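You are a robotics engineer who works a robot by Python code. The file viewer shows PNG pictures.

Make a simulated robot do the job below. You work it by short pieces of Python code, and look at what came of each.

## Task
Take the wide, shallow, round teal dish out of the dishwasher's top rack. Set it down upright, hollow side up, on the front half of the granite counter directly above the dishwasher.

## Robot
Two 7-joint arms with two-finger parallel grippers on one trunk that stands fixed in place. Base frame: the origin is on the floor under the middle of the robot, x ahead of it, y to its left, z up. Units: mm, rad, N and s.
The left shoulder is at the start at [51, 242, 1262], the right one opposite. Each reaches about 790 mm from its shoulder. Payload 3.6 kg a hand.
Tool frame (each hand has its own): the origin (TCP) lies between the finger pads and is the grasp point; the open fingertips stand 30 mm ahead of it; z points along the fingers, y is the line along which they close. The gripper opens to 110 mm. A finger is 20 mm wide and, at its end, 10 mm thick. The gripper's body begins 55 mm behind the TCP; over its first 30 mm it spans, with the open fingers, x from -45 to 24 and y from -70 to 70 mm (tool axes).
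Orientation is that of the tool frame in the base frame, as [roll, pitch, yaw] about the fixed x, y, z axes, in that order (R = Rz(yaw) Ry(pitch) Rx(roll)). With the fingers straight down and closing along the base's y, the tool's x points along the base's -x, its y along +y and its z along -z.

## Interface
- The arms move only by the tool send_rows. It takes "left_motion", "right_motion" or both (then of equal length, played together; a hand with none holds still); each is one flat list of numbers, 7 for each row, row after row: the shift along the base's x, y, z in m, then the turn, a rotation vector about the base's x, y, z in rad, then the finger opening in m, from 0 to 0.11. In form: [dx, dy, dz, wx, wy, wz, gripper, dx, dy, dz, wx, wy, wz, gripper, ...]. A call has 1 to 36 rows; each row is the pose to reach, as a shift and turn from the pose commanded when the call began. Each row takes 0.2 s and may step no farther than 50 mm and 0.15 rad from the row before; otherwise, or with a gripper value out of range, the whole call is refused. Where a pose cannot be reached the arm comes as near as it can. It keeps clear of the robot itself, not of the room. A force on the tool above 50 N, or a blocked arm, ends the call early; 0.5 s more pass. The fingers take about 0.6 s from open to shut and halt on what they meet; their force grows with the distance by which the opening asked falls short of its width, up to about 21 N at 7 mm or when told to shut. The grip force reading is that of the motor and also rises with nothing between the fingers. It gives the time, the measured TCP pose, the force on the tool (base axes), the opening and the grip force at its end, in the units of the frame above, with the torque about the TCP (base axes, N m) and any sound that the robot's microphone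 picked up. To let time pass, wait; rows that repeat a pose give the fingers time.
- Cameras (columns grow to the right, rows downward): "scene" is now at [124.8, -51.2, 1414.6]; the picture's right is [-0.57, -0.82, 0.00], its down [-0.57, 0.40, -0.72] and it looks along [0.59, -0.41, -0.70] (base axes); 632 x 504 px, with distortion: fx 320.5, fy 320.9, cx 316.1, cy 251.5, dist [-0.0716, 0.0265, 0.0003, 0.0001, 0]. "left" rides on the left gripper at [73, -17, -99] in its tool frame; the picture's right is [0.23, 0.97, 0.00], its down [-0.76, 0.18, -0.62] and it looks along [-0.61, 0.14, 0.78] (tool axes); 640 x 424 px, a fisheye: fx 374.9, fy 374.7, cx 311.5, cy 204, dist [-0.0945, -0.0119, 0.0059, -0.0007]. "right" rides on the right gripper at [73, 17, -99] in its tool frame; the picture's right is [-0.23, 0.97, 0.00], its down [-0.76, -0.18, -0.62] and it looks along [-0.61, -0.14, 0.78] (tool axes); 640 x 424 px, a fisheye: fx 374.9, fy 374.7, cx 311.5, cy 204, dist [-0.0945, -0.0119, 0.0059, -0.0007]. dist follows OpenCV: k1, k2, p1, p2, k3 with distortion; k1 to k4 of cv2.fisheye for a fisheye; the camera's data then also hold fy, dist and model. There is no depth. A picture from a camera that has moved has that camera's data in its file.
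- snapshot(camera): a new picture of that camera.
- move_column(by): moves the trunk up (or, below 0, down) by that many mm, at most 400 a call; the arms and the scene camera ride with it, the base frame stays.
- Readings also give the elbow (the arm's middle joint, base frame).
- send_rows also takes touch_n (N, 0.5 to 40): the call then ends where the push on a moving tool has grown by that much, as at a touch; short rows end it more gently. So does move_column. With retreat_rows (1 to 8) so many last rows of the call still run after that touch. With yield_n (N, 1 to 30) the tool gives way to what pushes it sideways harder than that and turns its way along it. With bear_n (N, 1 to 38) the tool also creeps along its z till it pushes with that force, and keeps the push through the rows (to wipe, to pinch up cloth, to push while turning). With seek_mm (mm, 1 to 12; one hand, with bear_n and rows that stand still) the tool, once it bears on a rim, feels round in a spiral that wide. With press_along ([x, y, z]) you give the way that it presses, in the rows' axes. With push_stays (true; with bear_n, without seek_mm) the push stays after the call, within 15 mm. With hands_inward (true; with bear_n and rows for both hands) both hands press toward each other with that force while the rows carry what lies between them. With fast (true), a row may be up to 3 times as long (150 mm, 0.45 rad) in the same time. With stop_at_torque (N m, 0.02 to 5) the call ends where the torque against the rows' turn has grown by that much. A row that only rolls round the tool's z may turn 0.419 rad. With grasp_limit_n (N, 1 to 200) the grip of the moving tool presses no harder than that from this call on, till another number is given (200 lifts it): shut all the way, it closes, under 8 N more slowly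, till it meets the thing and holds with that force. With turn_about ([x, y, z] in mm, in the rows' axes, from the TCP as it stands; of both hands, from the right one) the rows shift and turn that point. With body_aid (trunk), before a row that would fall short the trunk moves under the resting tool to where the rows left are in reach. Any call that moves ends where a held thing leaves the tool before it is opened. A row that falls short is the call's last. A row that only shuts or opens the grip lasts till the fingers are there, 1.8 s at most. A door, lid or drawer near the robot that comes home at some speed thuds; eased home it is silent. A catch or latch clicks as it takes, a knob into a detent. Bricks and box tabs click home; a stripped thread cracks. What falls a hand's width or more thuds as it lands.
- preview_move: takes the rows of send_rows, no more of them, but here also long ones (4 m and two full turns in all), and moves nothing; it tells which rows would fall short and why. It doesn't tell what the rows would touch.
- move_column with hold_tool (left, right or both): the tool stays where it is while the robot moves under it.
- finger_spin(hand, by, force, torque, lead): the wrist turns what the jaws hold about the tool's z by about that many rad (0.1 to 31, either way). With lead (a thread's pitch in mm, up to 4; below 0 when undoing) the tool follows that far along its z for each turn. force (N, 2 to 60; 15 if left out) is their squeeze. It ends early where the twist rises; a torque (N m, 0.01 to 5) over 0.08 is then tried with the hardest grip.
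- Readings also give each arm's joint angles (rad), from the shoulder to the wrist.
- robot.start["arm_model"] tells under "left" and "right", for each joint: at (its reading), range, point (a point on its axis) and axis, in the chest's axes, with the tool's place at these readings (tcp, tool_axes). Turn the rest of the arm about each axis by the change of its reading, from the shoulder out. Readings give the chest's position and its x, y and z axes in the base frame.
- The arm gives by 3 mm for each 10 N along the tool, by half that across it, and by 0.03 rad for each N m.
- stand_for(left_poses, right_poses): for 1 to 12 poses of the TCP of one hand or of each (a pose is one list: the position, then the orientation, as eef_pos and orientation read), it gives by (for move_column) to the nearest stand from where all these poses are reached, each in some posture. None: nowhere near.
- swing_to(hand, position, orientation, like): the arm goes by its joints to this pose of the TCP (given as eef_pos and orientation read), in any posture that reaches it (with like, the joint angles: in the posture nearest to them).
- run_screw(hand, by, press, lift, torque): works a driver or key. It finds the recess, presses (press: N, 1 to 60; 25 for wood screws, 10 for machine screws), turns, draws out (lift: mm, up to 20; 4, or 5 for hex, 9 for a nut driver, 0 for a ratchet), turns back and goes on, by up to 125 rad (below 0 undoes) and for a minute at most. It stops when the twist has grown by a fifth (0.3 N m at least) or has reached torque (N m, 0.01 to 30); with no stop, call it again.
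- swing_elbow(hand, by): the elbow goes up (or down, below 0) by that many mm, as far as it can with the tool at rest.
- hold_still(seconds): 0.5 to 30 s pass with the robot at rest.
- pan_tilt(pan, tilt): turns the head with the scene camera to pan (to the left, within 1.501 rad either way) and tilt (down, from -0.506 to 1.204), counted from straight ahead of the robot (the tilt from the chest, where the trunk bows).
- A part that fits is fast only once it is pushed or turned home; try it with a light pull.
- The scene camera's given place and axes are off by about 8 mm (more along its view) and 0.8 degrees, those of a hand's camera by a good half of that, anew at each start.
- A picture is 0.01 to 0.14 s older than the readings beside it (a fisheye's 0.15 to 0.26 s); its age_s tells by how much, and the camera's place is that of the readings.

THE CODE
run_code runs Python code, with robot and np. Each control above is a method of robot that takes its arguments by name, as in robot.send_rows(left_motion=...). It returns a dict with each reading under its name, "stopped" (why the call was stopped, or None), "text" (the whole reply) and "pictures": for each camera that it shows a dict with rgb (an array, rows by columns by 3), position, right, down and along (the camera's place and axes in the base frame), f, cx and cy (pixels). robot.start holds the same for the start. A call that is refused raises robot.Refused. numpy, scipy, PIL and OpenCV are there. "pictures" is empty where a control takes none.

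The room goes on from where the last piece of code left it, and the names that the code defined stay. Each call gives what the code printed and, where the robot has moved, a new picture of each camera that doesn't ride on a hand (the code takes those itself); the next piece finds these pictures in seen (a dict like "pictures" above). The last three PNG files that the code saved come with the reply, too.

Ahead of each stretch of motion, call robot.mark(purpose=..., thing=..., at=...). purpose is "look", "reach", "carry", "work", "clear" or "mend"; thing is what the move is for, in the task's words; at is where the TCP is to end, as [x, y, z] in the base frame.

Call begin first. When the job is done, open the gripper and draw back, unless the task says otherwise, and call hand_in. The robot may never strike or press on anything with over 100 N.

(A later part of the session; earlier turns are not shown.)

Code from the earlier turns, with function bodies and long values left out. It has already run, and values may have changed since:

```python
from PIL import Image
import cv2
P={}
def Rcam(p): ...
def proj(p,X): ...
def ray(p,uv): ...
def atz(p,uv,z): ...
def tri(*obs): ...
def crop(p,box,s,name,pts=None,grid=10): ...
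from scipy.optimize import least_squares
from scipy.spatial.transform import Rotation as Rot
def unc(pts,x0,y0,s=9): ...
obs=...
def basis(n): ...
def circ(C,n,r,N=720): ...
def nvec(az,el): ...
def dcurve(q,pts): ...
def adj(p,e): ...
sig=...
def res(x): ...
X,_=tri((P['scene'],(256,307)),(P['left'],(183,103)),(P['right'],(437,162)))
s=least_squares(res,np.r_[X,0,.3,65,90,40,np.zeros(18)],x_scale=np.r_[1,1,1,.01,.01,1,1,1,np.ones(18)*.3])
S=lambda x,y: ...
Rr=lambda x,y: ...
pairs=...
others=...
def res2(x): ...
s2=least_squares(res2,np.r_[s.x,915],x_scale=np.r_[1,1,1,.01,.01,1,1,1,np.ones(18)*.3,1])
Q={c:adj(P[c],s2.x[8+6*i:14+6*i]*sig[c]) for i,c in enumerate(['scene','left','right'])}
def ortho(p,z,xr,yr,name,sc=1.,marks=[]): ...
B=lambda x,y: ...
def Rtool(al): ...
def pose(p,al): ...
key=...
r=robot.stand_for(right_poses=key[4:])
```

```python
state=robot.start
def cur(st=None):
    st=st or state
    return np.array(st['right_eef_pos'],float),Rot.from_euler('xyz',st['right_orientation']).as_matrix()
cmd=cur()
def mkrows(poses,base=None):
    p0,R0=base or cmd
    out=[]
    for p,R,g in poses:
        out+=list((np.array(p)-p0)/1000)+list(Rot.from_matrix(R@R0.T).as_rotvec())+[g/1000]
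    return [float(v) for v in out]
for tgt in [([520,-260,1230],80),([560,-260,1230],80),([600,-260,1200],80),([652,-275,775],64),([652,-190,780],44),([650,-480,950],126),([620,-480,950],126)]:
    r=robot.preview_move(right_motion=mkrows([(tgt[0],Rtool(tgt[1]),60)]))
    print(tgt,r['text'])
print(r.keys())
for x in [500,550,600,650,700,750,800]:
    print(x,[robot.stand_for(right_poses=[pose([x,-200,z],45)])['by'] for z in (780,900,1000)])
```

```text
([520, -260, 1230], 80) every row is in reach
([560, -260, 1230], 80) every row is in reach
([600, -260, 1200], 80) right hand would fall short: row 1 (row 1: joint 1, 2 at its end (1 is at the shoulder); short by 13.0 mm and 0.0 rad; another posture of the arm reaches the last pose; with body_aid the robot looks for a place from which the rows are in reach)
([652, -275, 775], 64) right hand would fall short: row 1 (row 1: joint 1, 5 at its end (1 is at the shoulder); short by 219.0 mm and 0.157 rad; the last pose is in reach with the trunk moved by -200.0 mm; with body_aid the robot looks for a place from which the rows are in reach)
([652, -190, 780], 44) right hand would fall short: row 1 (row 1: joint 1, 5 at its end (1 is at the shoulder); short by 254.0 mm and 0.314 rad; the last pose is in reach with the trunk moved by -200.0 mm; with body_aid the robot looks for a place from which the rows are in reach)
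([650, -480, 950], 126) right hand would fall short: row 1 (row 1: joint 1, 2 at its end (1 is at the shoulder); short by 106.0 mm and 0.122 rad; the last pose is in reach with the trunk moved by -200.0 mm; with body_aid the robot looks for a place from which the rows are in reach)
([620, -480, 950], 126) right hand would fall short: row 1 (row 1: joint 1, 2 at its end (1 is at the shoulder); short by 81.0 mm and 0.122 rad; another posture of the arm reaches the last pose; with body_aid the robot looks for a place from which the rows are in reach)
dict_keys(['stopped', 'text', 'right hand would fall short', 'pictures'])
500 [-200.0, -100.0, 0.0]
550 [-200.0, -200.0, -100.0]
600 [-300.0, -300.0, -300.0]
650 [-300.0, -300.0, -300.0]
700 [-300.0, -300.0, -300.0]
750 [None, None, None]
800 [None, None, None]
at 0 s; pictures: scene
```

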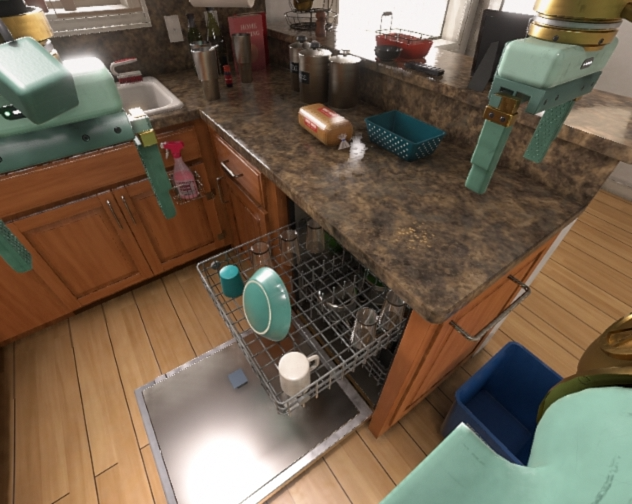

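```python
AM=robot.start['arm_model']['right']
q0=np.array(AM['at']);PT=np.array(AM['point']);AX=np.array(AM['axis']);AX/=np.linalg.norm(AX,axis=1)[:,None];RG=np.array(AM['range'])
def rod(a,t):
    K=np.array([[0,-a[2],a[1]],[a[2],0,-a[0]],[-a[1],a[0],0]]);return np.eye(3)+np.sin(t)*K+(1-np.cos(t))*K@K
def chest(st): return np.array(st['chest position']),np.array(st['chest axes']).T
def fk(q,ch):
    R=ch[1].copy();t=ch[0].copy();pts=[]
    for i in range(7):
        pts.append(R@PT[i]+t)
        Ri=rod(AX[i],q[i]-q0[i]); t=t+R@(PT[i]-Ri@PT[i]); R=R@Ri
    return R@np.array(AM['tcp'])+t,R@np.array(AM['tool_axes']).T,np.array(pts)
ch0=chest(robot.start)
print(fk(q0,ch0))
def ik(p,R,ch,qi,w=.02,ez=None):
    def f(q):
        a,b,pts=fk(q,ch)
        o=np.r_[(a-p),300*Rot.from_matrix(b@R.T).as_rotvec(),w*(q-qi)]
        if ez is not None: o=np.r_[o,.02*(pts[3][2]-ez)]
        return o
    s=least_squares(f,np.clip(qi,RG[:,0]+1e-3,RG[:,1]-1e-3),bounds=(RG[:,0],RG[:,1]),max_nfev=60)
    return s.x,np.linalg.norm(s.fun[:6])
def chs(x,z,pitch): return np.array([x,0,z]),Rot.from_euler('y',pitch).as_matrix()
rng=np.random.default_rng(0)
for ch in [chs(70,1062,.2),chs(160,962,.5)]:
  for tgt in [([652,-190,780],44),([650,-480,950],126)]:
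    print(ch[0],tgt);sols=[]
    for k in range(14):
        q,e=ik(np.array(tgt[0]),Rtool(tgt[1]),ch,rng.uniform(RG[:,0],RG[:,1]),ez=1060 if tgt[1]<90 else 1120)
        if e<1 and not any(np.abs(q-s_).max()<.2 for s_ in sols):
            sols.append(q);print('  ',q,fk(q,ch)[2][3])
```

```text
(array([ 265.274, -414.196, 1256.123]), array([[-1.   ,  0.002,  0.   ],
       [ 0.002,  1.   , -0.001],
       [-0.   , -0.001, -1.   ]]), array([[  51.081, -173.108, 1261.148],
       [  51.054, -241.108, 1261.135],
       [  21.558, -301.406, 1326.368],
       [ -19.474, -448.415, 1485.258],
       [  77.122, -450.356, 1486.662],
       [ 265.198, -414.027, 1446.163],
       [ 265.256, -414.118, 1391.145]]))
[  70    0 1062] ([652, -190, 780], 44)
   [ 1.776  0.322 -2.566  0.642 -0.184  1.389  2.394] [ 390.284 -325.22  1035.622]
   [ 1.776 -0.021  2.566  0.642 -1.183 -1.741 -0.079] [ 401.572 -250.755 1035.673]
   [ 1.776 -0.021  2.566  0.642  0.888  1.741  1.991] [ 401.575 -250.736 1035.712]
   [ 1.512  0.454 -1.556  0.642  2.78  -1.499  0.389] [ 372.721 -352.047  983.759]
   [ 1.742 -0.065  2.391  0.642 -0.974 -1.821 -0.046] [ 401.076 -241.19  1028.216]
   [ 1.578  0.448 -1.775  0.642 -1.008  1.446  2.626] [ 376.218 -350.904  996.526]
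[  70    0 1062] ([650, -480, 950], 126)
   [ 1.691  0.568 -1.134  0.784  2.862  2.344  2.268] [ 366.476 -387.12  1048.784]
   [ 1.863  0.598 -1.602  0.785  1.735 -2.156  0.861] [ 362.356 -393.064 1082.834]
   [ 2.047  0.552 -2.114  0.785  2.014 -1.916  0.794] [ 361.456 -383.865 1120.001]
   [ 1.799 -0.151  1.431  0.784  0.675  1.576  2.079] [ 401.727 -223.079 1071.313]
   [-1.151  2.566  1.192  0.784  1.923 -1.996  0.822] [ 361.302 -388.598 1108.32 ]
   [ 2.007 -0.121  1.995  0.784  0.176  1.361  2.317] [ 396.212 -230.131 1120.026]
   [-1.151  2.566  1.192  0.784 -2.538  1.996  2.644] [ 361.301 -388.598 1108.328]
   [ 2.047  0.553 -2.113  0.784 -2.365  1.916  2.699] [ 361.454 -383.892 1119.949]
[160   0 962] ([652, -190, 780], 44)
   [-0.557  2.52   0.536  1.472 -2.84  -1.016  0.067] [ 418.036 -411.047 1059.992]
   [-0.557  2.52   0.536  1.472 -0.241  1.016  2.664] [ 418.028 -411.055 1059.996]
   [ 2.267  0.839 -2.009  1.472  2.862 -1.132  0.52 ] [ 403.573 -455.802  985.384]
   [ 2.503 -0.305  2.425  1.472  0.869  1.965  1.544] [ 461.971 -166.195 1060.009]
   [ 1.336  0.54  -0.401  1.471 -2.34   2.114  3.002] [ 398.221 -392.056  789.511]
[160   0 962] ([650, -480, 950], 126)
   [ 2.696 -0.29   2.113  1.306  0.078  1.207  2.171] [ 434.202 -176.125 1119.972]
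   [ 2.886  0.69  -2.504  1.306  2.301 -2.007  0.965] [ 366.989 -426.66  1120.006]
   [-0.256  2.452  0.638  1.306 -2.171  2.007  2.775] [ 366.976 -426.587 1120.057]
   [ 2.697 -0.29   2.114  1.306 -2.401 -1.207 -0.307] [ 434.198 -176.152 1119.989]
   [ 2.886  0.69  -2.503  1.306 -2.172  2.007  2.775] [ 366.991 -426.682 1119.98 ]
   [-0.256  2.451  0.638  1.306  2.301 -2.007  0.964] [ 366.984 -426.636 1119.994]
at 0 s; pictures: none, as the robot has not moved
```

```python
tp=np.array([560,-260,1220.])
F=np.diag([-1,-1,1.])
for nm,qi,Rf in [('regular',[2.1,.5,-2.3,1,-1.2,1.6,2.6],np.eye(3)),('regular camfar',[2.1,.5,-2.3,1,-1.2,1.6,-.5],F),('same shoulder',[-.9,2.5,.8,1,-1.2,1.6,2.6],np.eye(3)),('inward',[2.1,-.2,2.3,1,.6,1.6,2],np.eye(3)),('inward2',[2.1,-.2,2.3,1,-1.4,-1.6,0],np.eye(3))]:
    q,e=ik(tp,Rtool(80)@Rf,ch0,np.array(qi),w=1)
    print(nm,q,e)
    for t in np.linspace(0,1,7):
        a,b,pts=fk(q0+(q-q0)*t,ch0);print('   ',a.round(),b[:,2].round(2),pts[3].round())
for z in (780,):
  for x in range(560,780,20):
    r=robot.preview_move(right_motion=mkrows([([x,-200,z],Rtool(45),60)]))
    print(x,robot.stand_for(right_poses=[pose([x,-200,z],45)])['by'],r['text'].split(';')[2:3])
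```

```text
regular [ 2.33   0.521 -2.365  1.174 -1.23   1.68   2.989] 0.004345400561400731
    [ 265. -414. 1256.] [ 0. -0. -1.] [ -19. -448. 1485.]
    [ 372. -529. 1241.] [ 0.59 -0.05 -0.8 ] [ -30. -516. 1388.]
    [ 482. -572. 1238.] [ 0.92 -0.08 -0.39] [  18. -550. 1300.]
    [ 581. -485. 1262.] [0.98 0.2  0.03] [ 107. -549. 1255.]
    [ 611. -307. 1273.] [0.68 0.73 0.08] [ 202. -516. 1268.]
    [ 575. -197. 1222.] [ 0.18  0.87 -0.46] [ 268. -456. 1331.]
    [ 560. -260. 1220.] [-0.    0.17 -0.98] [ 284. -379. 1419.]
regular camfar [ 2.328  0.523 -2.361  1.174 -1.234  1.681 -0.152] 0.0040567570619884155
    [ 265. -414. 1256.] [ 0. -0. -1.] [ -19. -448. 1485.]
    [ 372. -529. 1241.] [ 0.59 -0.05 -0.8 ] [ -30. -516. 1388.]
    [ 482. -572. 1238.] [ 0.92 -0.08 -0.39] [  18. -550. 1300.]
    [ 581. -486. 1263.] [0.98 0.2  0.03] [ 107. -549. 1255.]
    [ 611. -307. 1274.] [0.68 0.73 0.08] [ 201. -516. 1268.]
    [ 575. -197. 1222.] [ 0.18  0.87 -0.46] [ 268. -456. 1331.]
    [ 560. -260. 1220.] [-0.    0.17 -0.98] [ 284. -379. 1419.]
same shoulder [-0.896  2.566  0.963  1.161 -1.419  1.782  3.002] 1.992321676254921
    [ 265. -414. 1256.] [ 0. -0. -1.] [ -19. -448. 1485.]
    [ 424. -458. 1324.] [ 0.56 -0.32 -0.76] [  34. -439. 1504.]
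    [ 552. -397. 1420.] [ 0.94 -0.14 -0.32] [  91. -429. 1509.]
    [ 600. -270. 1451.] [ 0.91  0.38 -0.15] [ 148. -419. 1500.]
    [ 588. -184. 1391.] [ 0.59  0.7  -0.4 ] [ 202. -409. 1478.]
    [ 569. -192. 1295.] [ 0.25  0.57 -0.78] [ 250. -400. 1444.]
    [ 561. -261. 1220.] [-0.    0.17 -0.98] [ 289. -391. 1399.]
inward [ 2.307 -0.331  2.31   1.174  0.382  1.843  1.993] 0.0019375560103635874
    [ 265. -414. 1256.] [ 0. -0. -1.] [ -19. -448. 1485.]
    [ 359. -352. 1499.] [ 0.88  0.37 -0.29] [ -12. -526. 1376.]
    [ 117. -444. 1734.] [0.33 0.36 0.87] [  64. -554. 1282.]
    [-116. -713. 1566.] [-0.68 -0.36  0.64] [ 183. -525. 1244.]
    [  73. -837. 1219.] [-0.52 -0.72 -0.46] [ 293. -440. 1277.]
    [ 436. -627. 1116.] [ 0.06 -0.24 -0.97] [ 341. -310. 1357.]
    [ 560. -260. 1220.] [ 0.    0.17 -0.98] [ 304. -160. 1428.]
inward2 [ 2.291 -0.345  2.273  1.174 -1.551 -1.868  0.017] 0.0017080744912303203
    [ 265. -414. 1256.] [ 0. -0. -1.] [ -19. -448. 1485.]
    [ 349. -475. 1455.] [ 0.82 -0.27 -0.51] [ -11. -526. 1376.]
    [ 208. -618. 1625.] [ 0.78 -0.55  0.3 ] [  66. -553. 1281.]
    [ 102. -815. 1470.] [ 0.42 -0.9   0.11] [ 185. -524. 1242.]
    [ 296. -803. 1208.] [ 0.62 -0.55 -0.56] [ 295. -437. 1275.]
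    [ 524. -536. 1148.] [ 0.52  0.23 -0.83] [ 343. -306. 1355.]
    [ 560. -260. 1220.] [-0.    0.17 -0.98] [ 305. -157. 1424.]
560 -200.0 [' the last pose is in reach with the trunk moved by -100.0 mm']
580 -300.0 [' the last pose is in reach with the trunk moved by -150.0 mm']
600 -300.0 [' the last pose is in reach with the trunk moved by -150.0 mm']
620 -300.0 [' the last pose is in reach with the trunk moved by -200.0 mm']
640 -300.0 [' the last pose is in reach with the trunk moved by -200.0 mm']
660 -300.0 [' the last pose is in reach with the trunk moved by -250.0 mm']
680 -300.0 [' the last pose is in reach with the trunk moved by -250.0 mm']
700 -300.0 [' the last pose is in reach with the trunk moved by -300.0 mm']
720 -300.0 [' the last pose is in reach with the trunk moved by -350.0 mm']
740 None [' the last pose is in reach with the trunk moved by -350.0 mm']
760 None [' the last pose is in reach with the trunk moved by -300.0 mm']
at 0 s; pictures: scene
```

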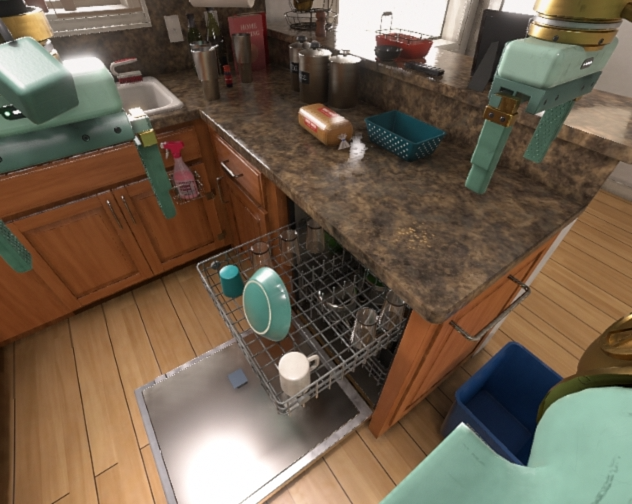

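```python
def Rt(al): return Rtool(al)@F
def eul(R): return [float(v) for v in Rot.from_matrix(R).as_euler('xyz')]
def show(r):
    p,R=cur(r)
    print('t',r['t'],'stopped',r['stopped'],'pos',p,'alpha %.1f'%np.degrees(np.arctan2(-R[2,2],R[1,2])),'z',R[:,2])
    print('  F',r['right_wrist_force'],'T',r['right_ft_torque'],'w',r['right_width'],'gf',r['right_gripper_force'])
    print('  q',r['right_joint angles'],'elbow',r['right_elbow'],'chest',r['chest position'])
    for l in r['text'].split('\n'):
        if not l.startswith(('left_','right_','t:','chest','trunk','head')): print('  >',l)
tp=np.array([595,-250,1200.])
q,e=ik(tp,Rt(80),ch0,np.array([2.1,.45,-2.3,1,-1.2,1.6,-.3]),w=1);print(q,e)
robot.mark(purpose='reach',thing='teal dish',at=[595,-250,930])
state=robot.swing_to(hand='right',position=list(map(float,tp)),orientation=eul(Rt(80)),like=list(map(float,q)))
show(state)
if state['stopped'] is None and np.abs(np.array(state['right_joint angles'])-q).max()<.8:
    state=robot.move_column(by=-270)
    print(state['text'])
    p=robot.snapshot(camera='right')['pictures']['right'];P1={'right':p}
    crop(p,(0,0,640,424),2,'a.png',grid=50)
```

```text
[ 2.2    0.418 -2.341  0.954 -1.225  1.715 -0.238] 0.000890781997013361
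t 5.3 stopped None pos [ 595.6 -250.1 1198.6] alpha 80.3 z [ 0.001  0.169 -0.986]
  F [0.7, -0.1, 0.3] T [0.0, -0.01, -0.01] w 110.3 gf 0.1
  q [2.192, 0.426, -2.316, 0.96, -1.257, 1.721, -0.229] elbow [313.4, -351.4, 1394.7] chest [32.0, -0.1, 1263.4]
t: 9.1
left_eef_pos: [411.7, -17.6, 983.5]
left_orientation: [-3.142, 0.001, -3.14]
left_wrist_force: [-0.3, -0.2, 0.5]
left_ft_torque: [-0.02, 0.01, -0.02]
left_width: 110.2
left_gripper_force: 0.0
left_joint angles: [2.522, 0.187, -1.511, 1.831, -1.607, 1.922, -2.1]
left_elbow: [414.5, 270.6, 1156.9]
right_eef_pos: [595.0, -250.2, 930.6]
right_orientation: [-2.968, -0.002, -0.002]
right_wrist_force: [1.1, 0.2, -0.1]
right_ft_torque: [0.01, -0.01, -0.01]
right_width: 110.3
right_gripper_force: 0.1
right_joint angles: [2.459, 0.819, -1.892, 1.581, -1.679, 1.831, 0.141]
right_elbow: [361.4, -448.5, 1093.1]
trunk travel left (down, up): [-106.0, 657.0]
chest position: [133.3, -0.3, 993.4]
chest axes: [[0.9289, 0.0, -0.3702], [0.0, 1.0, 0.0001], [0.3702, -0.0001, 0.9289]]
head pan, tilt: [-0.606, 0.771]
at 9 s; pictures: scene, a.png
```

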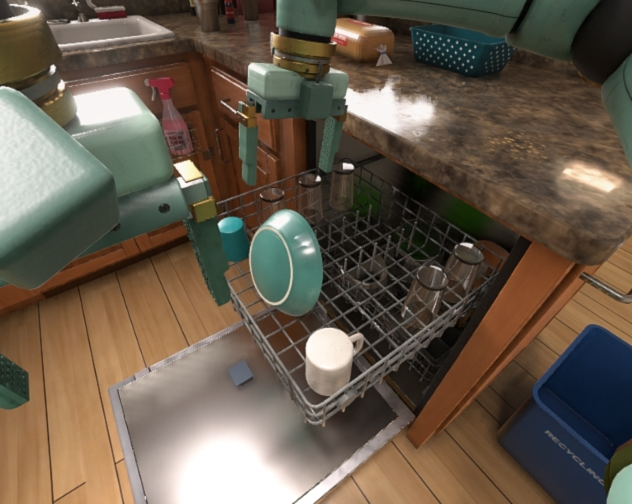

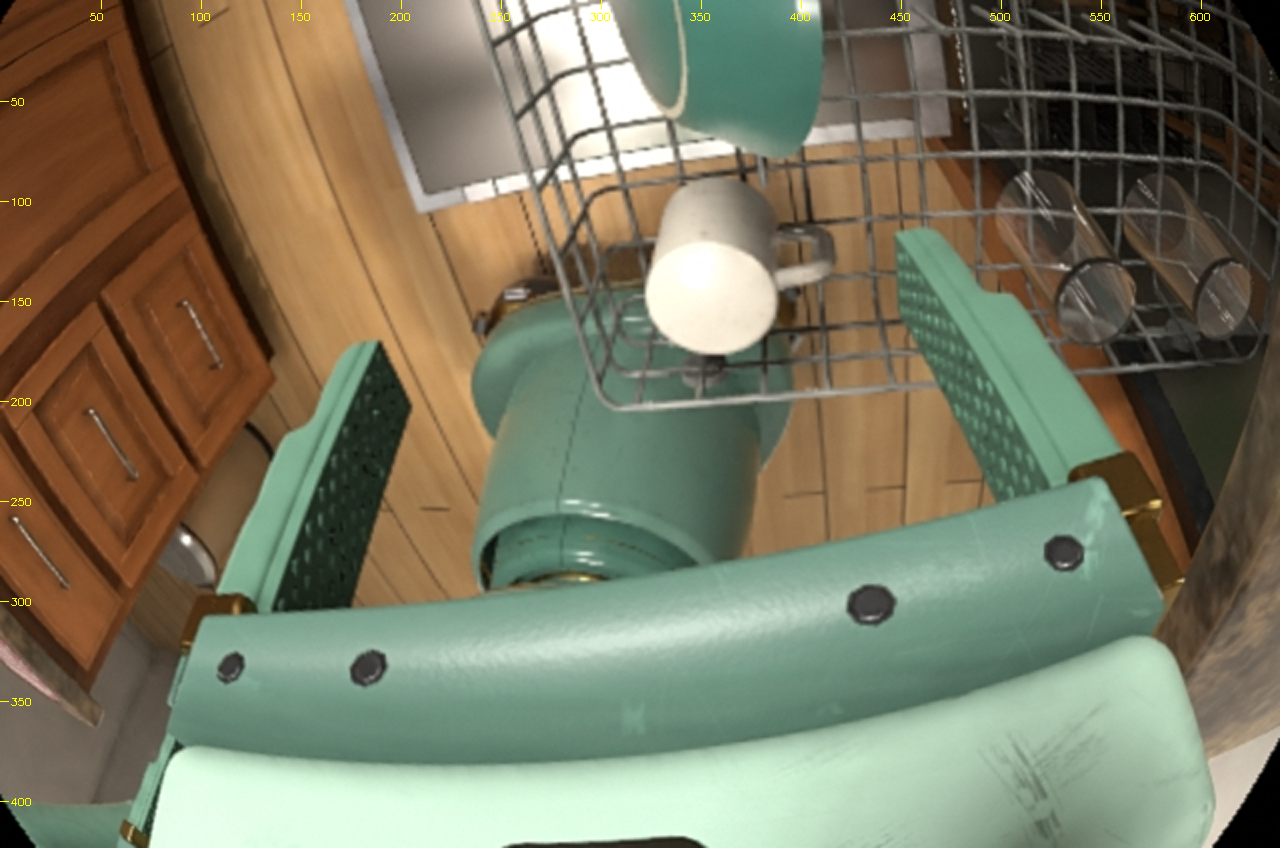

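```python
P1['scene']=seen['scene'];P1['left']=robot.snapshot(camera='left')['pictures']['left']
CAMS=['scene','left','right']
def adjc(p,e):
    Rc=Rcam(p); return adj(p,np.r_[e[:3]@Rc,e[3:]@Rc])
E={}
for i,c in enumerate(CAMS):
    e=s2.x[8+6*i:14+6*i]*sig[c];Rc=Rcam(P[c]);E[c]=np.r_[Rc@e[:3],Rc@e[3:]]
D=s2.x[:8].copy()
def dishpts(p,D):
    n=nvec(D[3],D[4]);return [(proj(p,circ(D[:3],n,D[5],120)),(255,0,0)),(proj(p,circ(D[:3]-D[7]*n,n,D[6],160)),(255,0,255))]
def fingerpts(p,st):
    t,R=cur(st);w=st['right_width']/2
    return [(proj(p,[t+R@np.array([x,s*y,30]) for s in(-1,1) for x in (-10,-5,0,5,10) for y in (w,w+10)]),(255,255,0))]
q_=adjc(P1['scene'],E['scene'])
crop(P1['scene'],(225,150,345,325),7,'a.png',dishpts(q_,D)+fingerpts(q_,state))
crop(P1['left'],(0,0,640,424),2,'b.png',dishpts(adjc(P1['left'],E['left']),D),grid=50)
crop(P1['right'],(290,0,430,100),8,'c.png',dishpts(adjc(P1['right'],E['right']),D))
```

```text
at 9 s; pictures: a.png, b.png, c.png
```

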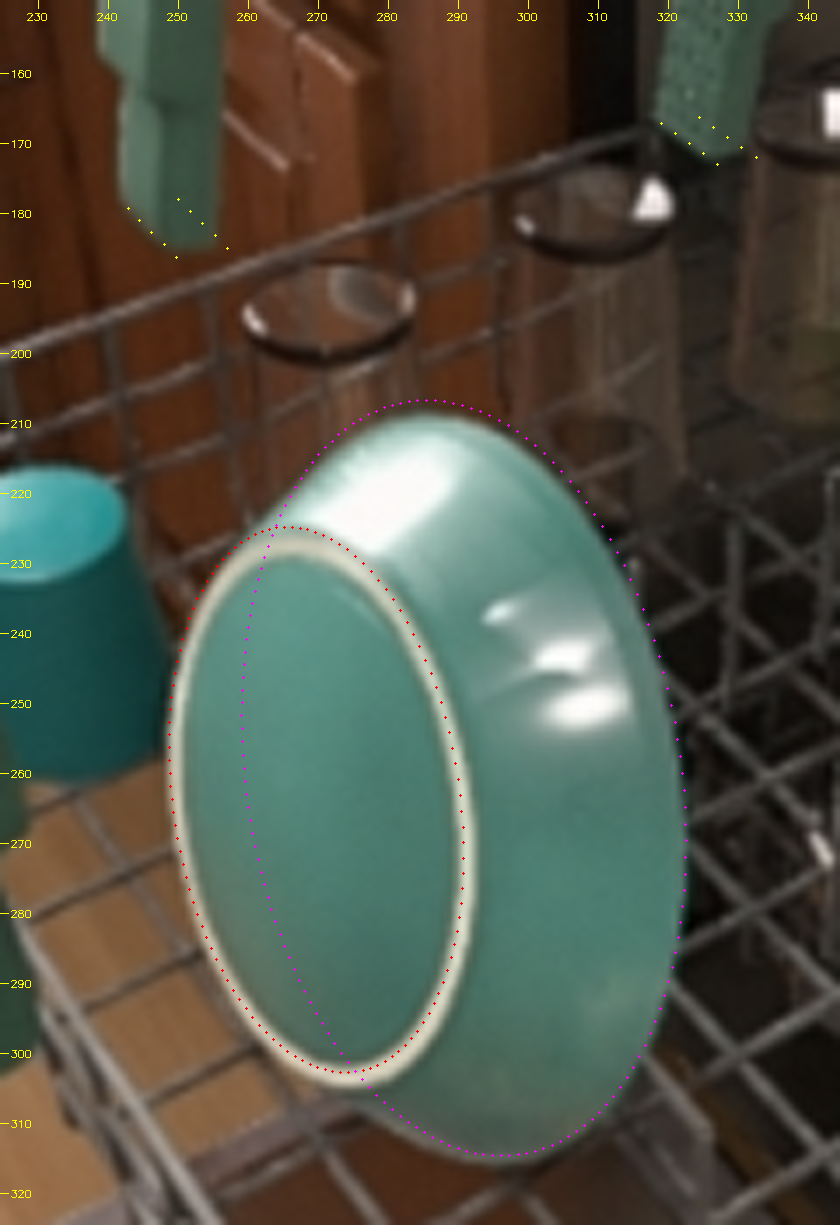

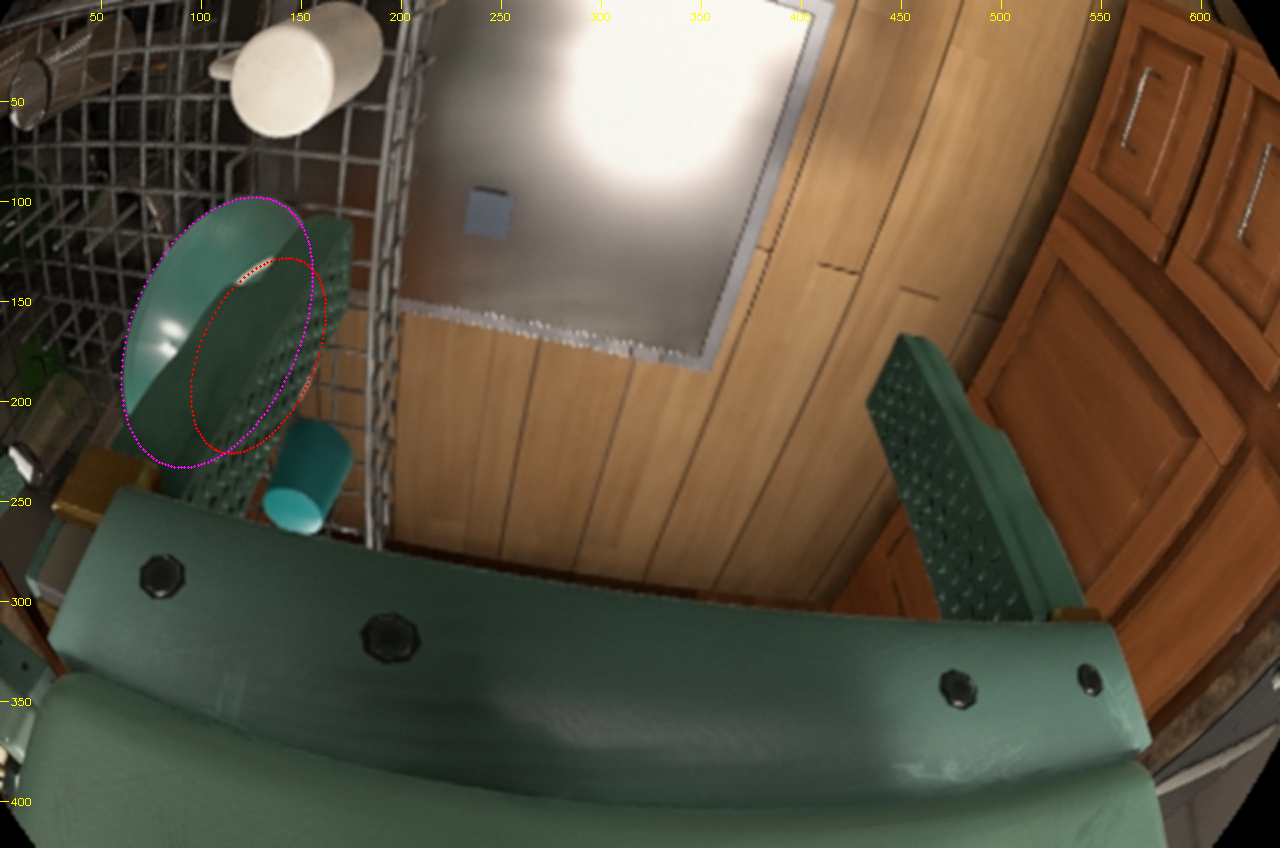

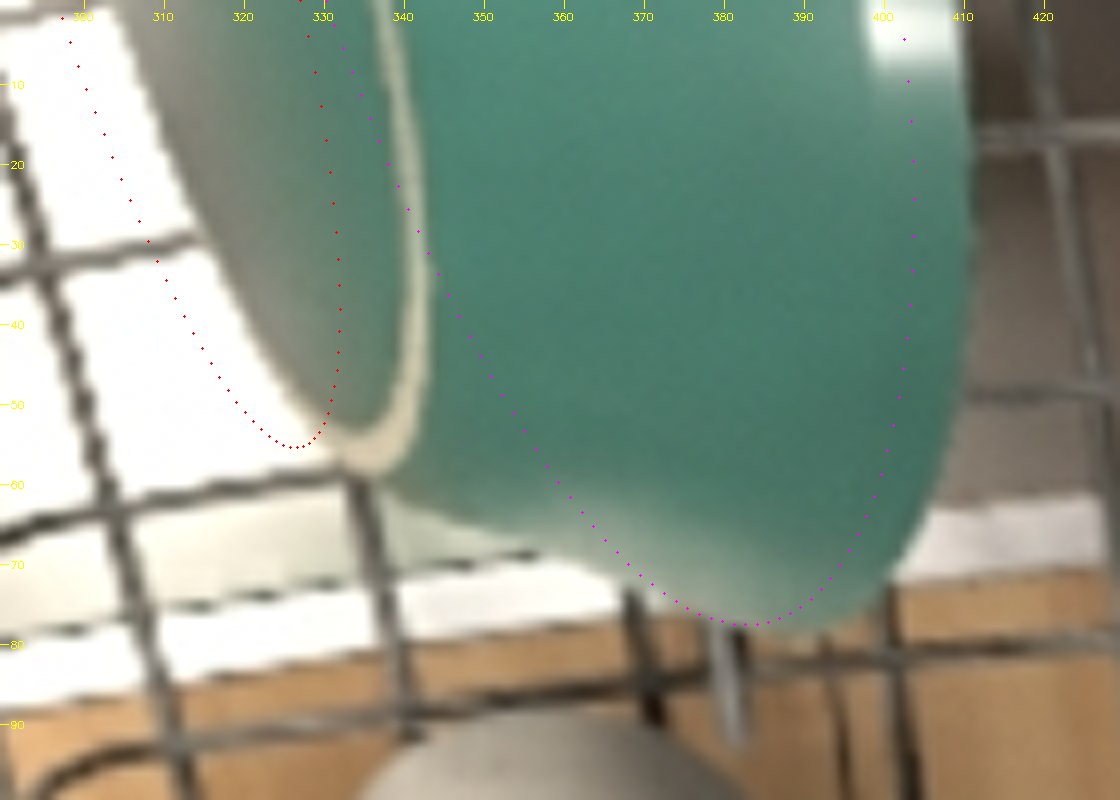

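```python
obs1={'scene':{'foot':unc([(290,543),(230,568),(195,630),(177,720),(178,820),(203,930),(250,1020),(300,1064),(350,1078),(410,1050),(452,970),(467,870),(455,760),(420,660),(360,575)],225,150,7),
 'rim':unc([(430,408),(500,428),(570,485),(625,575),(665,690),(686,820),(682,940),(650,1050),(590,1132),(505,1165)],225,150,7)},
 'right':{'foot':unc([(383,10),(402,120),(415,250),(416,340),(402,430),(368,456)],290,0,8),
 'rim':unc([(963,20),(973,150),(974,280),(964,400),(935,510),(885,595),(810,634)],290,0,8)}}
views=[(c,P[c],obs[c]) for c in CAMS]+[(c,P1[c],obs1[c]) for c in obs1]
pts=[[(c,P[c],o[c]) for c in o] for o in others]
pts[0]+=[('left',P1['left'],(146.5,254))]
pts[1]+=[('left',P1['left'],(140.5,39.8)),('right',P1['right'],(355.5,148.2))]
pts[2]+=[('left',P1['left'],(243.8,106.5)),('scene',P1['scene'],(240,373))]
tips=[('scene',P1['scene'],cur(state)[0]+cur(state)[1]@np.array([0,-60,30]),unc([(173,228)],225,150,7)[0]),('scene',P1['scene'],cur(state)[0]+cur(state)[1]@np.array([0,60,30]),unc([(703,138)],225,150,7)[0])]
def res3(x):
    C=x[:3];n=nvec(x[3],x[4]);r,R,h=x[5:8];out=list(x[8:26])
    Ee={c:x[8+6*i:14+6*i]*sig[c] for i,c in enumerate(CAMS)}
    for c,p,o in views:
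        p=adjc(p,Ee[c])
        if 'foot' in o: out+=list(dcurve(proj(p,circ(C,n,r)),o['foot'])/.8)
        out+=list(dcurve(proj(p,circ(C-h*n,n,R)),o['rim'])/.8)
    a_,b_=adjc(P['scene'],Ee['scene']),adjc(P['right'],Ee['right'])
    for a,b in pairs: out+=list((proj(a_,atz(b_,b,x[26]))[0]-a)/1.)
    for o in pts:
        oo=[(adjc(p,Ee[c]),u) for c,p,u in o];X,_=tri(*oo)
        for p,u in oo: out+=list((proj(p,X)[0]-u)/1.)
    for c,p,X,u in tips: out+=list((proj(adjc(p,Ee[c]),X)[0]-u)/.7)
    return np.array(out)
def fit(x):
    global E,D
    s3=least_squares(res3,x,x_scale=np.r_[1,1,1,.01,.01,1,1,1,np.ones(18)*.3,1])
    print(s3.x,s3.cost)
    E={c:s3.x[8+6*i:14+6*i]*sig[c] for i,c in enumerate(CAMS)};D=s3.x[:8].copy()
    n=nvec(D[3],D[4]);rim=circ(D[:3]-D[7]*n,n,D[6]);print('top',rim[rim[:,2].argmax()],'bottom',rim[rim[:,2].argmin()])
    return s3
s3=fit(s2.x)
for uv in [Rr(600,220),Rr(700,600),Rr(775,980)]: print('edge',atz(adjc(P['right'],E['right']),uv,905))
q_=adjc(P1['scene'],E['scene'])
crop(P1['scene'],(225,0,385,200),5,'a.png',fingerpts(q_,state))
crop(P1['scene'],(225,190,385,350),6,'b.png')
crop(P1['left'],(50,50,200,220),6,'c.png',dishpts(adjc(P1['left'],E['left']),D))
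```

```text
[ 651.986 -219.995  686.549   -0.007    0.376   73.676  106.849   43.145
    0.197   -0.007    1.217    0.11     0.606   -0.451    0.292   -0.418
    0.218    1.263    0.753   -0.012   -0.977   -0.307   -2.233    0.288
    0.083    0.174  915.813] 15.055721807272453
top [ 652.269 -299.353  770.097] bottom [ 651.758 -220.903  571.321]
edge [ 318.712 -432.528  905.   ]
edge [ 433.166 -431.315  905.   ]
edge [ 572.74  -435.559  905.   ]
at 9 s; pictures: a.png, b.png, c.png
```

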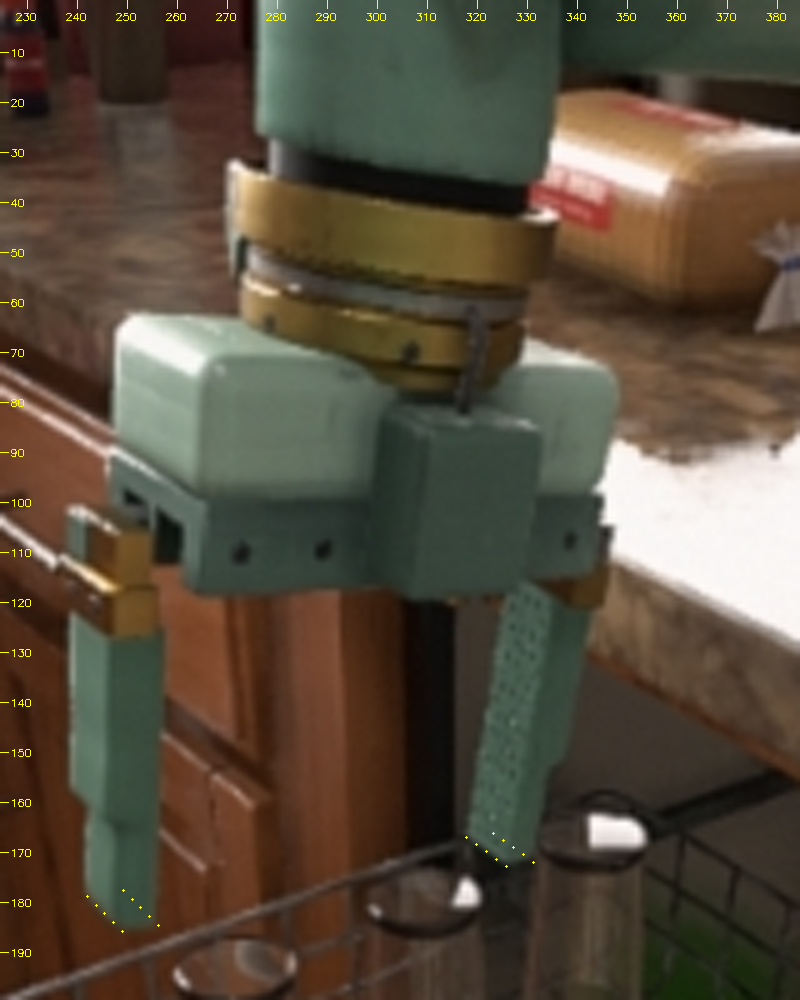

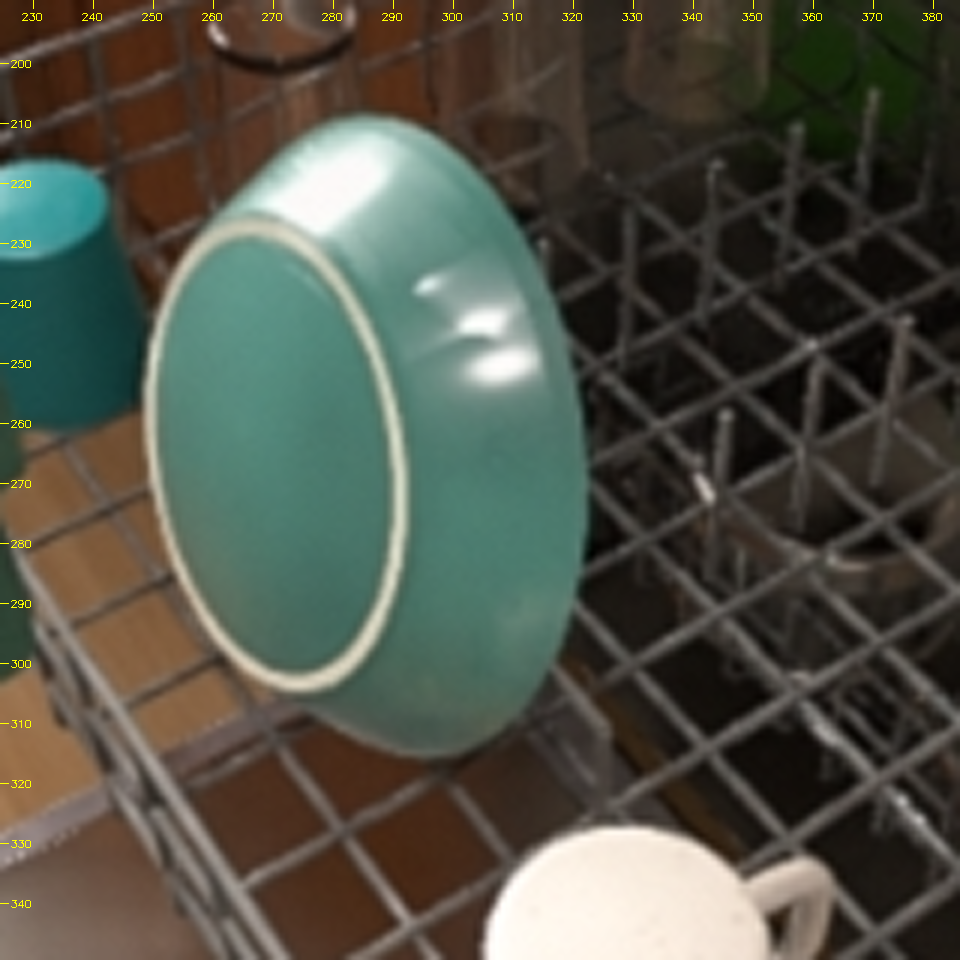

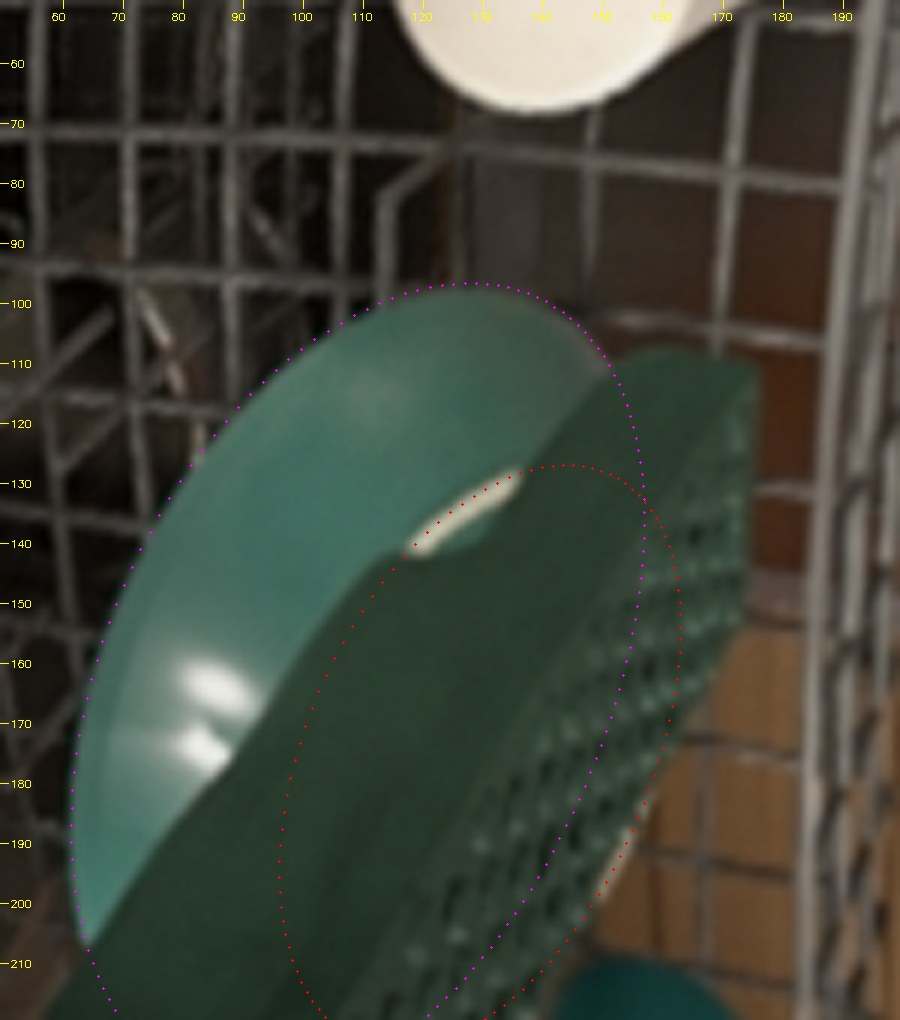

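```python
A=lambda p,c: adjc(p,E[c])
print('rail',tri((A(P1['left'],'left'),(114,82)),(A(P1['right'],'right'),(382,92))))
print('corner far',tri((A(P['scene'],'scene'),B(50,300)),(A(P['left'],'left'),(211,205.5)),(A(P['right'],'right'),(467,235))))
for uv in [(241,0),(262,75),(284,152),(297,188)]: print('front rail',atz(A(P1['right'],'right'),uv,685))
for uv in [(199,10),(188,120),(184,200)]: print('front rail L',atz(A(P1['left'],'left'),uv,685))
# wall slope from silhouettes
n=nvec(D[3],D[4])
def rad_at(p,uv,slope):
    v=ray(p,uv);t=np.arange(200,1200,.5)[:,None];X=p['position']+t*v-D[:3];h=-(X@n);r=np.linalg.norm(X+h[:,None]*n,axis=1);i=(r-slope*h).argmin();return r[i].round(1),h[i].round(1)
for uv in unc([(385,495),(450,520),(560,560),(650,595),(740,623)],290,0,8): print('R',rad_at(A(P1['right'],'right'),uv,.73))
for uv in unc([(215,222),(260,182),(310,137),(310,705),(360,735),(400,753)],225,190,6): print('S',rad_at(A(P1['scene'],'scene'),uv,.73))
ch=chest(state);qn=np.array(state['right_joint angles'])
print(fk(qn,ch)[0],fk(qn,ch)[2][3])
for ez in (1130,1160,1190,1220):
    q,e=ik(*cur(state),ch,qn,ez=ez);print(ez,q,fk(q,ch)[2][3])
```

```text
rail (array([ 520.824, -260.308,  659.055]), [array([-0.1, -0.1]), array([-0.1, -0.1])])
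corner far (array([ 901.772, -140.505,  687.196]), [array([-0.6, -0.3]), array([-0.5, -0.1]), array([-0.2, -0.6])])
front rail [ 654.482 -148.021  685.   ]
front rail [ 569.08  -146.156  685.   ]
front rail [ 474.098 -143.946  685.   ]
front rail [ 422.566 -145.871  685.   ]
front rail L [ 409.108 -141.822  685.   ]
front rail L [ 549.885 -137.786  685.   ]
front rail L [ 676.634 -137.681  685.   ]
R (np.float64(79.7), np.float64(2.1))
R (np.float64(84.6), np.float64(8.8))
R (np.float64(92.8), np.float64(20.8))
R (np.float64(99.8), np.float64(30.7))
R (np.float64(106.0), np.float64(41.2))
S (np.float64(82.8), np.float64(10.4))
S (np.float64(96.9), np.float64(33.1))
S (np.float64(113.8), np.float64(59.9))
S (np.float64(88.5), np.float64(19.2))
S (np.float64(104.3), np.float64(39.9))
S (np.float64(115.3), np.float64(57.4))
[ 594.812 -250.315  931.614] [ 359.799 -450.719 1092.134]
1130 [ 2.645  0.751 -2.185  1.581 -1.437  1.645  0.139] [ 349.954 -437.285 1129.994]
1160 [ 2.771  0.667 -2.403  1.581 -1.235  1.51   0.103] [ 342.735 -419.325 1159.99 ]
1190 [ 2.852  0.582 -2.566  1.581 -1.06   1.412  0.047] [ 337.823 -399.85  1182.677]
1220 [ 2.852  0.582 -2.566  1.581 -1.06   1.412  0.047] [ 337.821 -399.847 1182.681]
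at 9 s; pictures: none, as the robot has not moved
```

```python
pts_=fk(qn,ch)[2];sc=A(P1['scene'],'scene')
seg=np.r_[np.linspace(pts_[5],pts_[3],60)]
for uv in [(380,14),(440,22),(500,37),(545,50),(600,80)]:
    v=ray(sc,uv);d=seg-sc['position'];dd=np.linalg.norm(d-(d@v)[:,None]*v,axis=1);print(uv,'radius',dd.min().round(),dd.argmin())
bot=np.array([-221,571.3]);DIA=213.7;XD=652.
def scoop(th,al,g,s=38,off=0,t=5):
    lam=np.radians(th-21.5);T=bot+DIA*np.array([np.sin(lam),np.cos(lam)])
    ga=np.radians(12.7+th);wd=np.array([np.cos(ga),-np.sin(ga)]);m=np.array([np.sin(ga),np.cos(ga)])
    a=np.radians(al);z=np.array([np.cos(a),-np.sin(a)]);y=np.array([np.sin(a),np.cos(a)])
    tip=T+s*wd+g*m
    inner=T-t/2*m-(t/2+off)*y
    w=(tip-inner)@y
    tcp=tip-w/2*y-30*z
    return np.array([XD,*tcp]),Rt(al),w
def cdist(X):
    X=np.atleast_2d(X);dy=np.maximum(X[:,1]+430,0);dz=np.maximum(np.maximum(X[:,2]-916,876-X[:,2]),0);dx=np.maximum(265-X[:,0],0)
    return np.sqrt(dx**2+dy**2+dz**2).min()
q=np.array([2.771,0.667,-2.403,1.581,-1.235,1.51,0.103])
for k in [(0,64,8,38,8),(0,63,6,38,0),(8,60,5,38,0),(16,55,5,38,0),(24,49,5,37,0),(31,44,4,35,0)]:
    p,R,w=scoop(*k)
    for ez in (1020,1070):
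        q,e=ik(p,R,ch,q,ez=ez);a,b,J=fk(q,ch)
        print(k,p.round(),'w %.0f'%w,q.round(2),J[3].round(),'fore %.0f hand %.0f body %.0f'%(cdist(np.linspace(J[3],J[5],30)),cdist(np.linspace(p,J[5],30)),cdist(p+R@[0,70,-115])))
```

```text
(380, 14) radius 26.0 15
(440, 22) radius 24.0 27
(500, 37) radius 26.0 38
(545, 50) radius 29.0 47
(600, 80) radius 43.0 58
(0, 64, 8, 38, 8) [ 652. -295.  786.] w 47 [ 2.15  0.83 -2.02  1.26 -1.29  1.41 -0.17] [ 380. -454. 1020.] fore 65 hand 65 body 28
(0, 64, 8, 38, 8) [ 652. -295.  786.] w 47 [ 2.38  0.69 -2.5   1.26 -0.84  1.23 -0.31] [ 390. -427. 1070.] fore 66 hand 65 body 28
(0, 63, 6, 38, 0) [ 652. -291.  786.] w 37 [ 2.15  0.83 -2.03  1.26 -1.26  1.4  -0.18] [ 380. -453. 1020.] fore 64 hand 65 body 31
(0, 63, 6, 38, 0) [ 652. -291.  786.] w 37 [ 2.38  0.69 -2.5   1.26 -0.8   1.22 -0.32] [ 391. -426. 1070.] fore 66 hand 65 body 31
(8, 60, 5, 38, 0) [ 652. -263.  788.] w 32 [ 2.15  0.8  -2.03  1.29 -1.2   1.34 -0.13] [ 385. -448. 1020.] fore 73 hand 81 body 54
(8, 60, 5, 38, 0) [ 652. -263.  788.] w 32 [ 2.37  0.67 -2.48  1.29 -0.75  1.17 -0.29] [ 395. -421. 1070.] fore 81 hand 81 body 54
(16, 55, 5, 38, 0) [ 652. -234.  787.] w 26 [ 2.15  0.77 -2.06  1.3  -1.06  1.26 -0.14] [ 391. -441. 1020.] fore 75 hand 91 body 81
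(16, 55, 5, 38, 0) [ 652. -234.  787.] w 26 [ 2.36  0.63 -2.5   1.3  -0.59  1.12 -0.34] [ 401. -412. 1070.] fore 90 hand 91 body 81
(24, 49, 5, 37, 0) [ 652. -205.  784.] w 18 [ 2.15  0.74 -2.12  1.31 -0.86  1.16 -0.19] [ 398. -433. 1020.] fore 75 hand 100 body 109
(24, 49, 5, 37, 0) [ 652. -205.  784.] w 18 [ 2.35  0.58 -2.56  1.31 -0.36  1.07 -0.45] [ 410. -398. 1070.] fore 95 hand 100 body 109
(31, 44, 4, 35, 0) [ 652. -182.  778.] w 9 [ 2.15  0.69 -2.19  1.31 -0.66  1.09 -0.28] [ 405. -423. 1020.] fore 77 hand 111 body 135
(31, 44, 4, 35, 0) [ 652. -182.  778.] w 9 [ 2.32  0.55 -2.57  1.31 -0.21  1.05 -0.54] [ 416. -391. 1062.] fore 98 hand 111 body 135
at 9 s; pictures: none, as the robot has not moved
```

```python
from scipy.interpolate import PchipInterpolator
def ease(N): 
    t=np.arange(1,N+1)/N; return t*t*(3-2*t)
def go(poses,**kw):
    global state,cmd
    rows=mkrows(poses)
    pv=robot.preview_move(right_motion=rows)
    if 'every row is in reach' not in pv['text']:
        print(pv['text']);return None
    state=robot.send_rows(right_motion=rows,**kw)
    cmd=(np.array(poses[-1][0]),poses[-1][1]) if state['stopped'] is None else cur(state)
    show(state);return state
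cmd=cur(state)
p0=cmd[0];p1=np.array([652,-292,822.])
poses=[(p0+(p1-p0)*np.array([1-(1-u)**1.5,u,u]),Rt(80-12*u),110-58*u) for u in ease(8)]
robot.mark(purpose='reach',thing='teal dish',at=[652,-295,786])
go(poses)
P2={c:robot.snapshot(camera=c)['pictures'][c] for c in CAMS};st2=state
q_=A(P2['scene'],'scene')
crop(P2['scene'],(225,130,365,325),6,'a.png',dishpts(q_,D)+fingerpts(q_,state))
q_=A(P2['right'],'right')
crop(P2['right'],(0,0,640,424),2,'b.png',dishpts(q_,D)+fingerpts(q_,state),grid=50)
```

```text
t 11.6 stopped None pos [ 650.4 -292.5  822.4] alpha 68.2 z [-0.003  0.371 -0.928]
  F [0.3, -0.4, -0.4] T [0.03, 0.03, -0.02] w 51.8 gf 0.0
  q [2.129, 0.845, -1.829, 1.297, -1.539, 1.597, -0.108] elbow [376.7, -455.3, 1018.4] chest [133.5, -0.3, 993.3]
  > right joints allow a turn about the tool's z of: [3.142, -2.793]
at 12 s; pictures: scene, a.png, b.png
```

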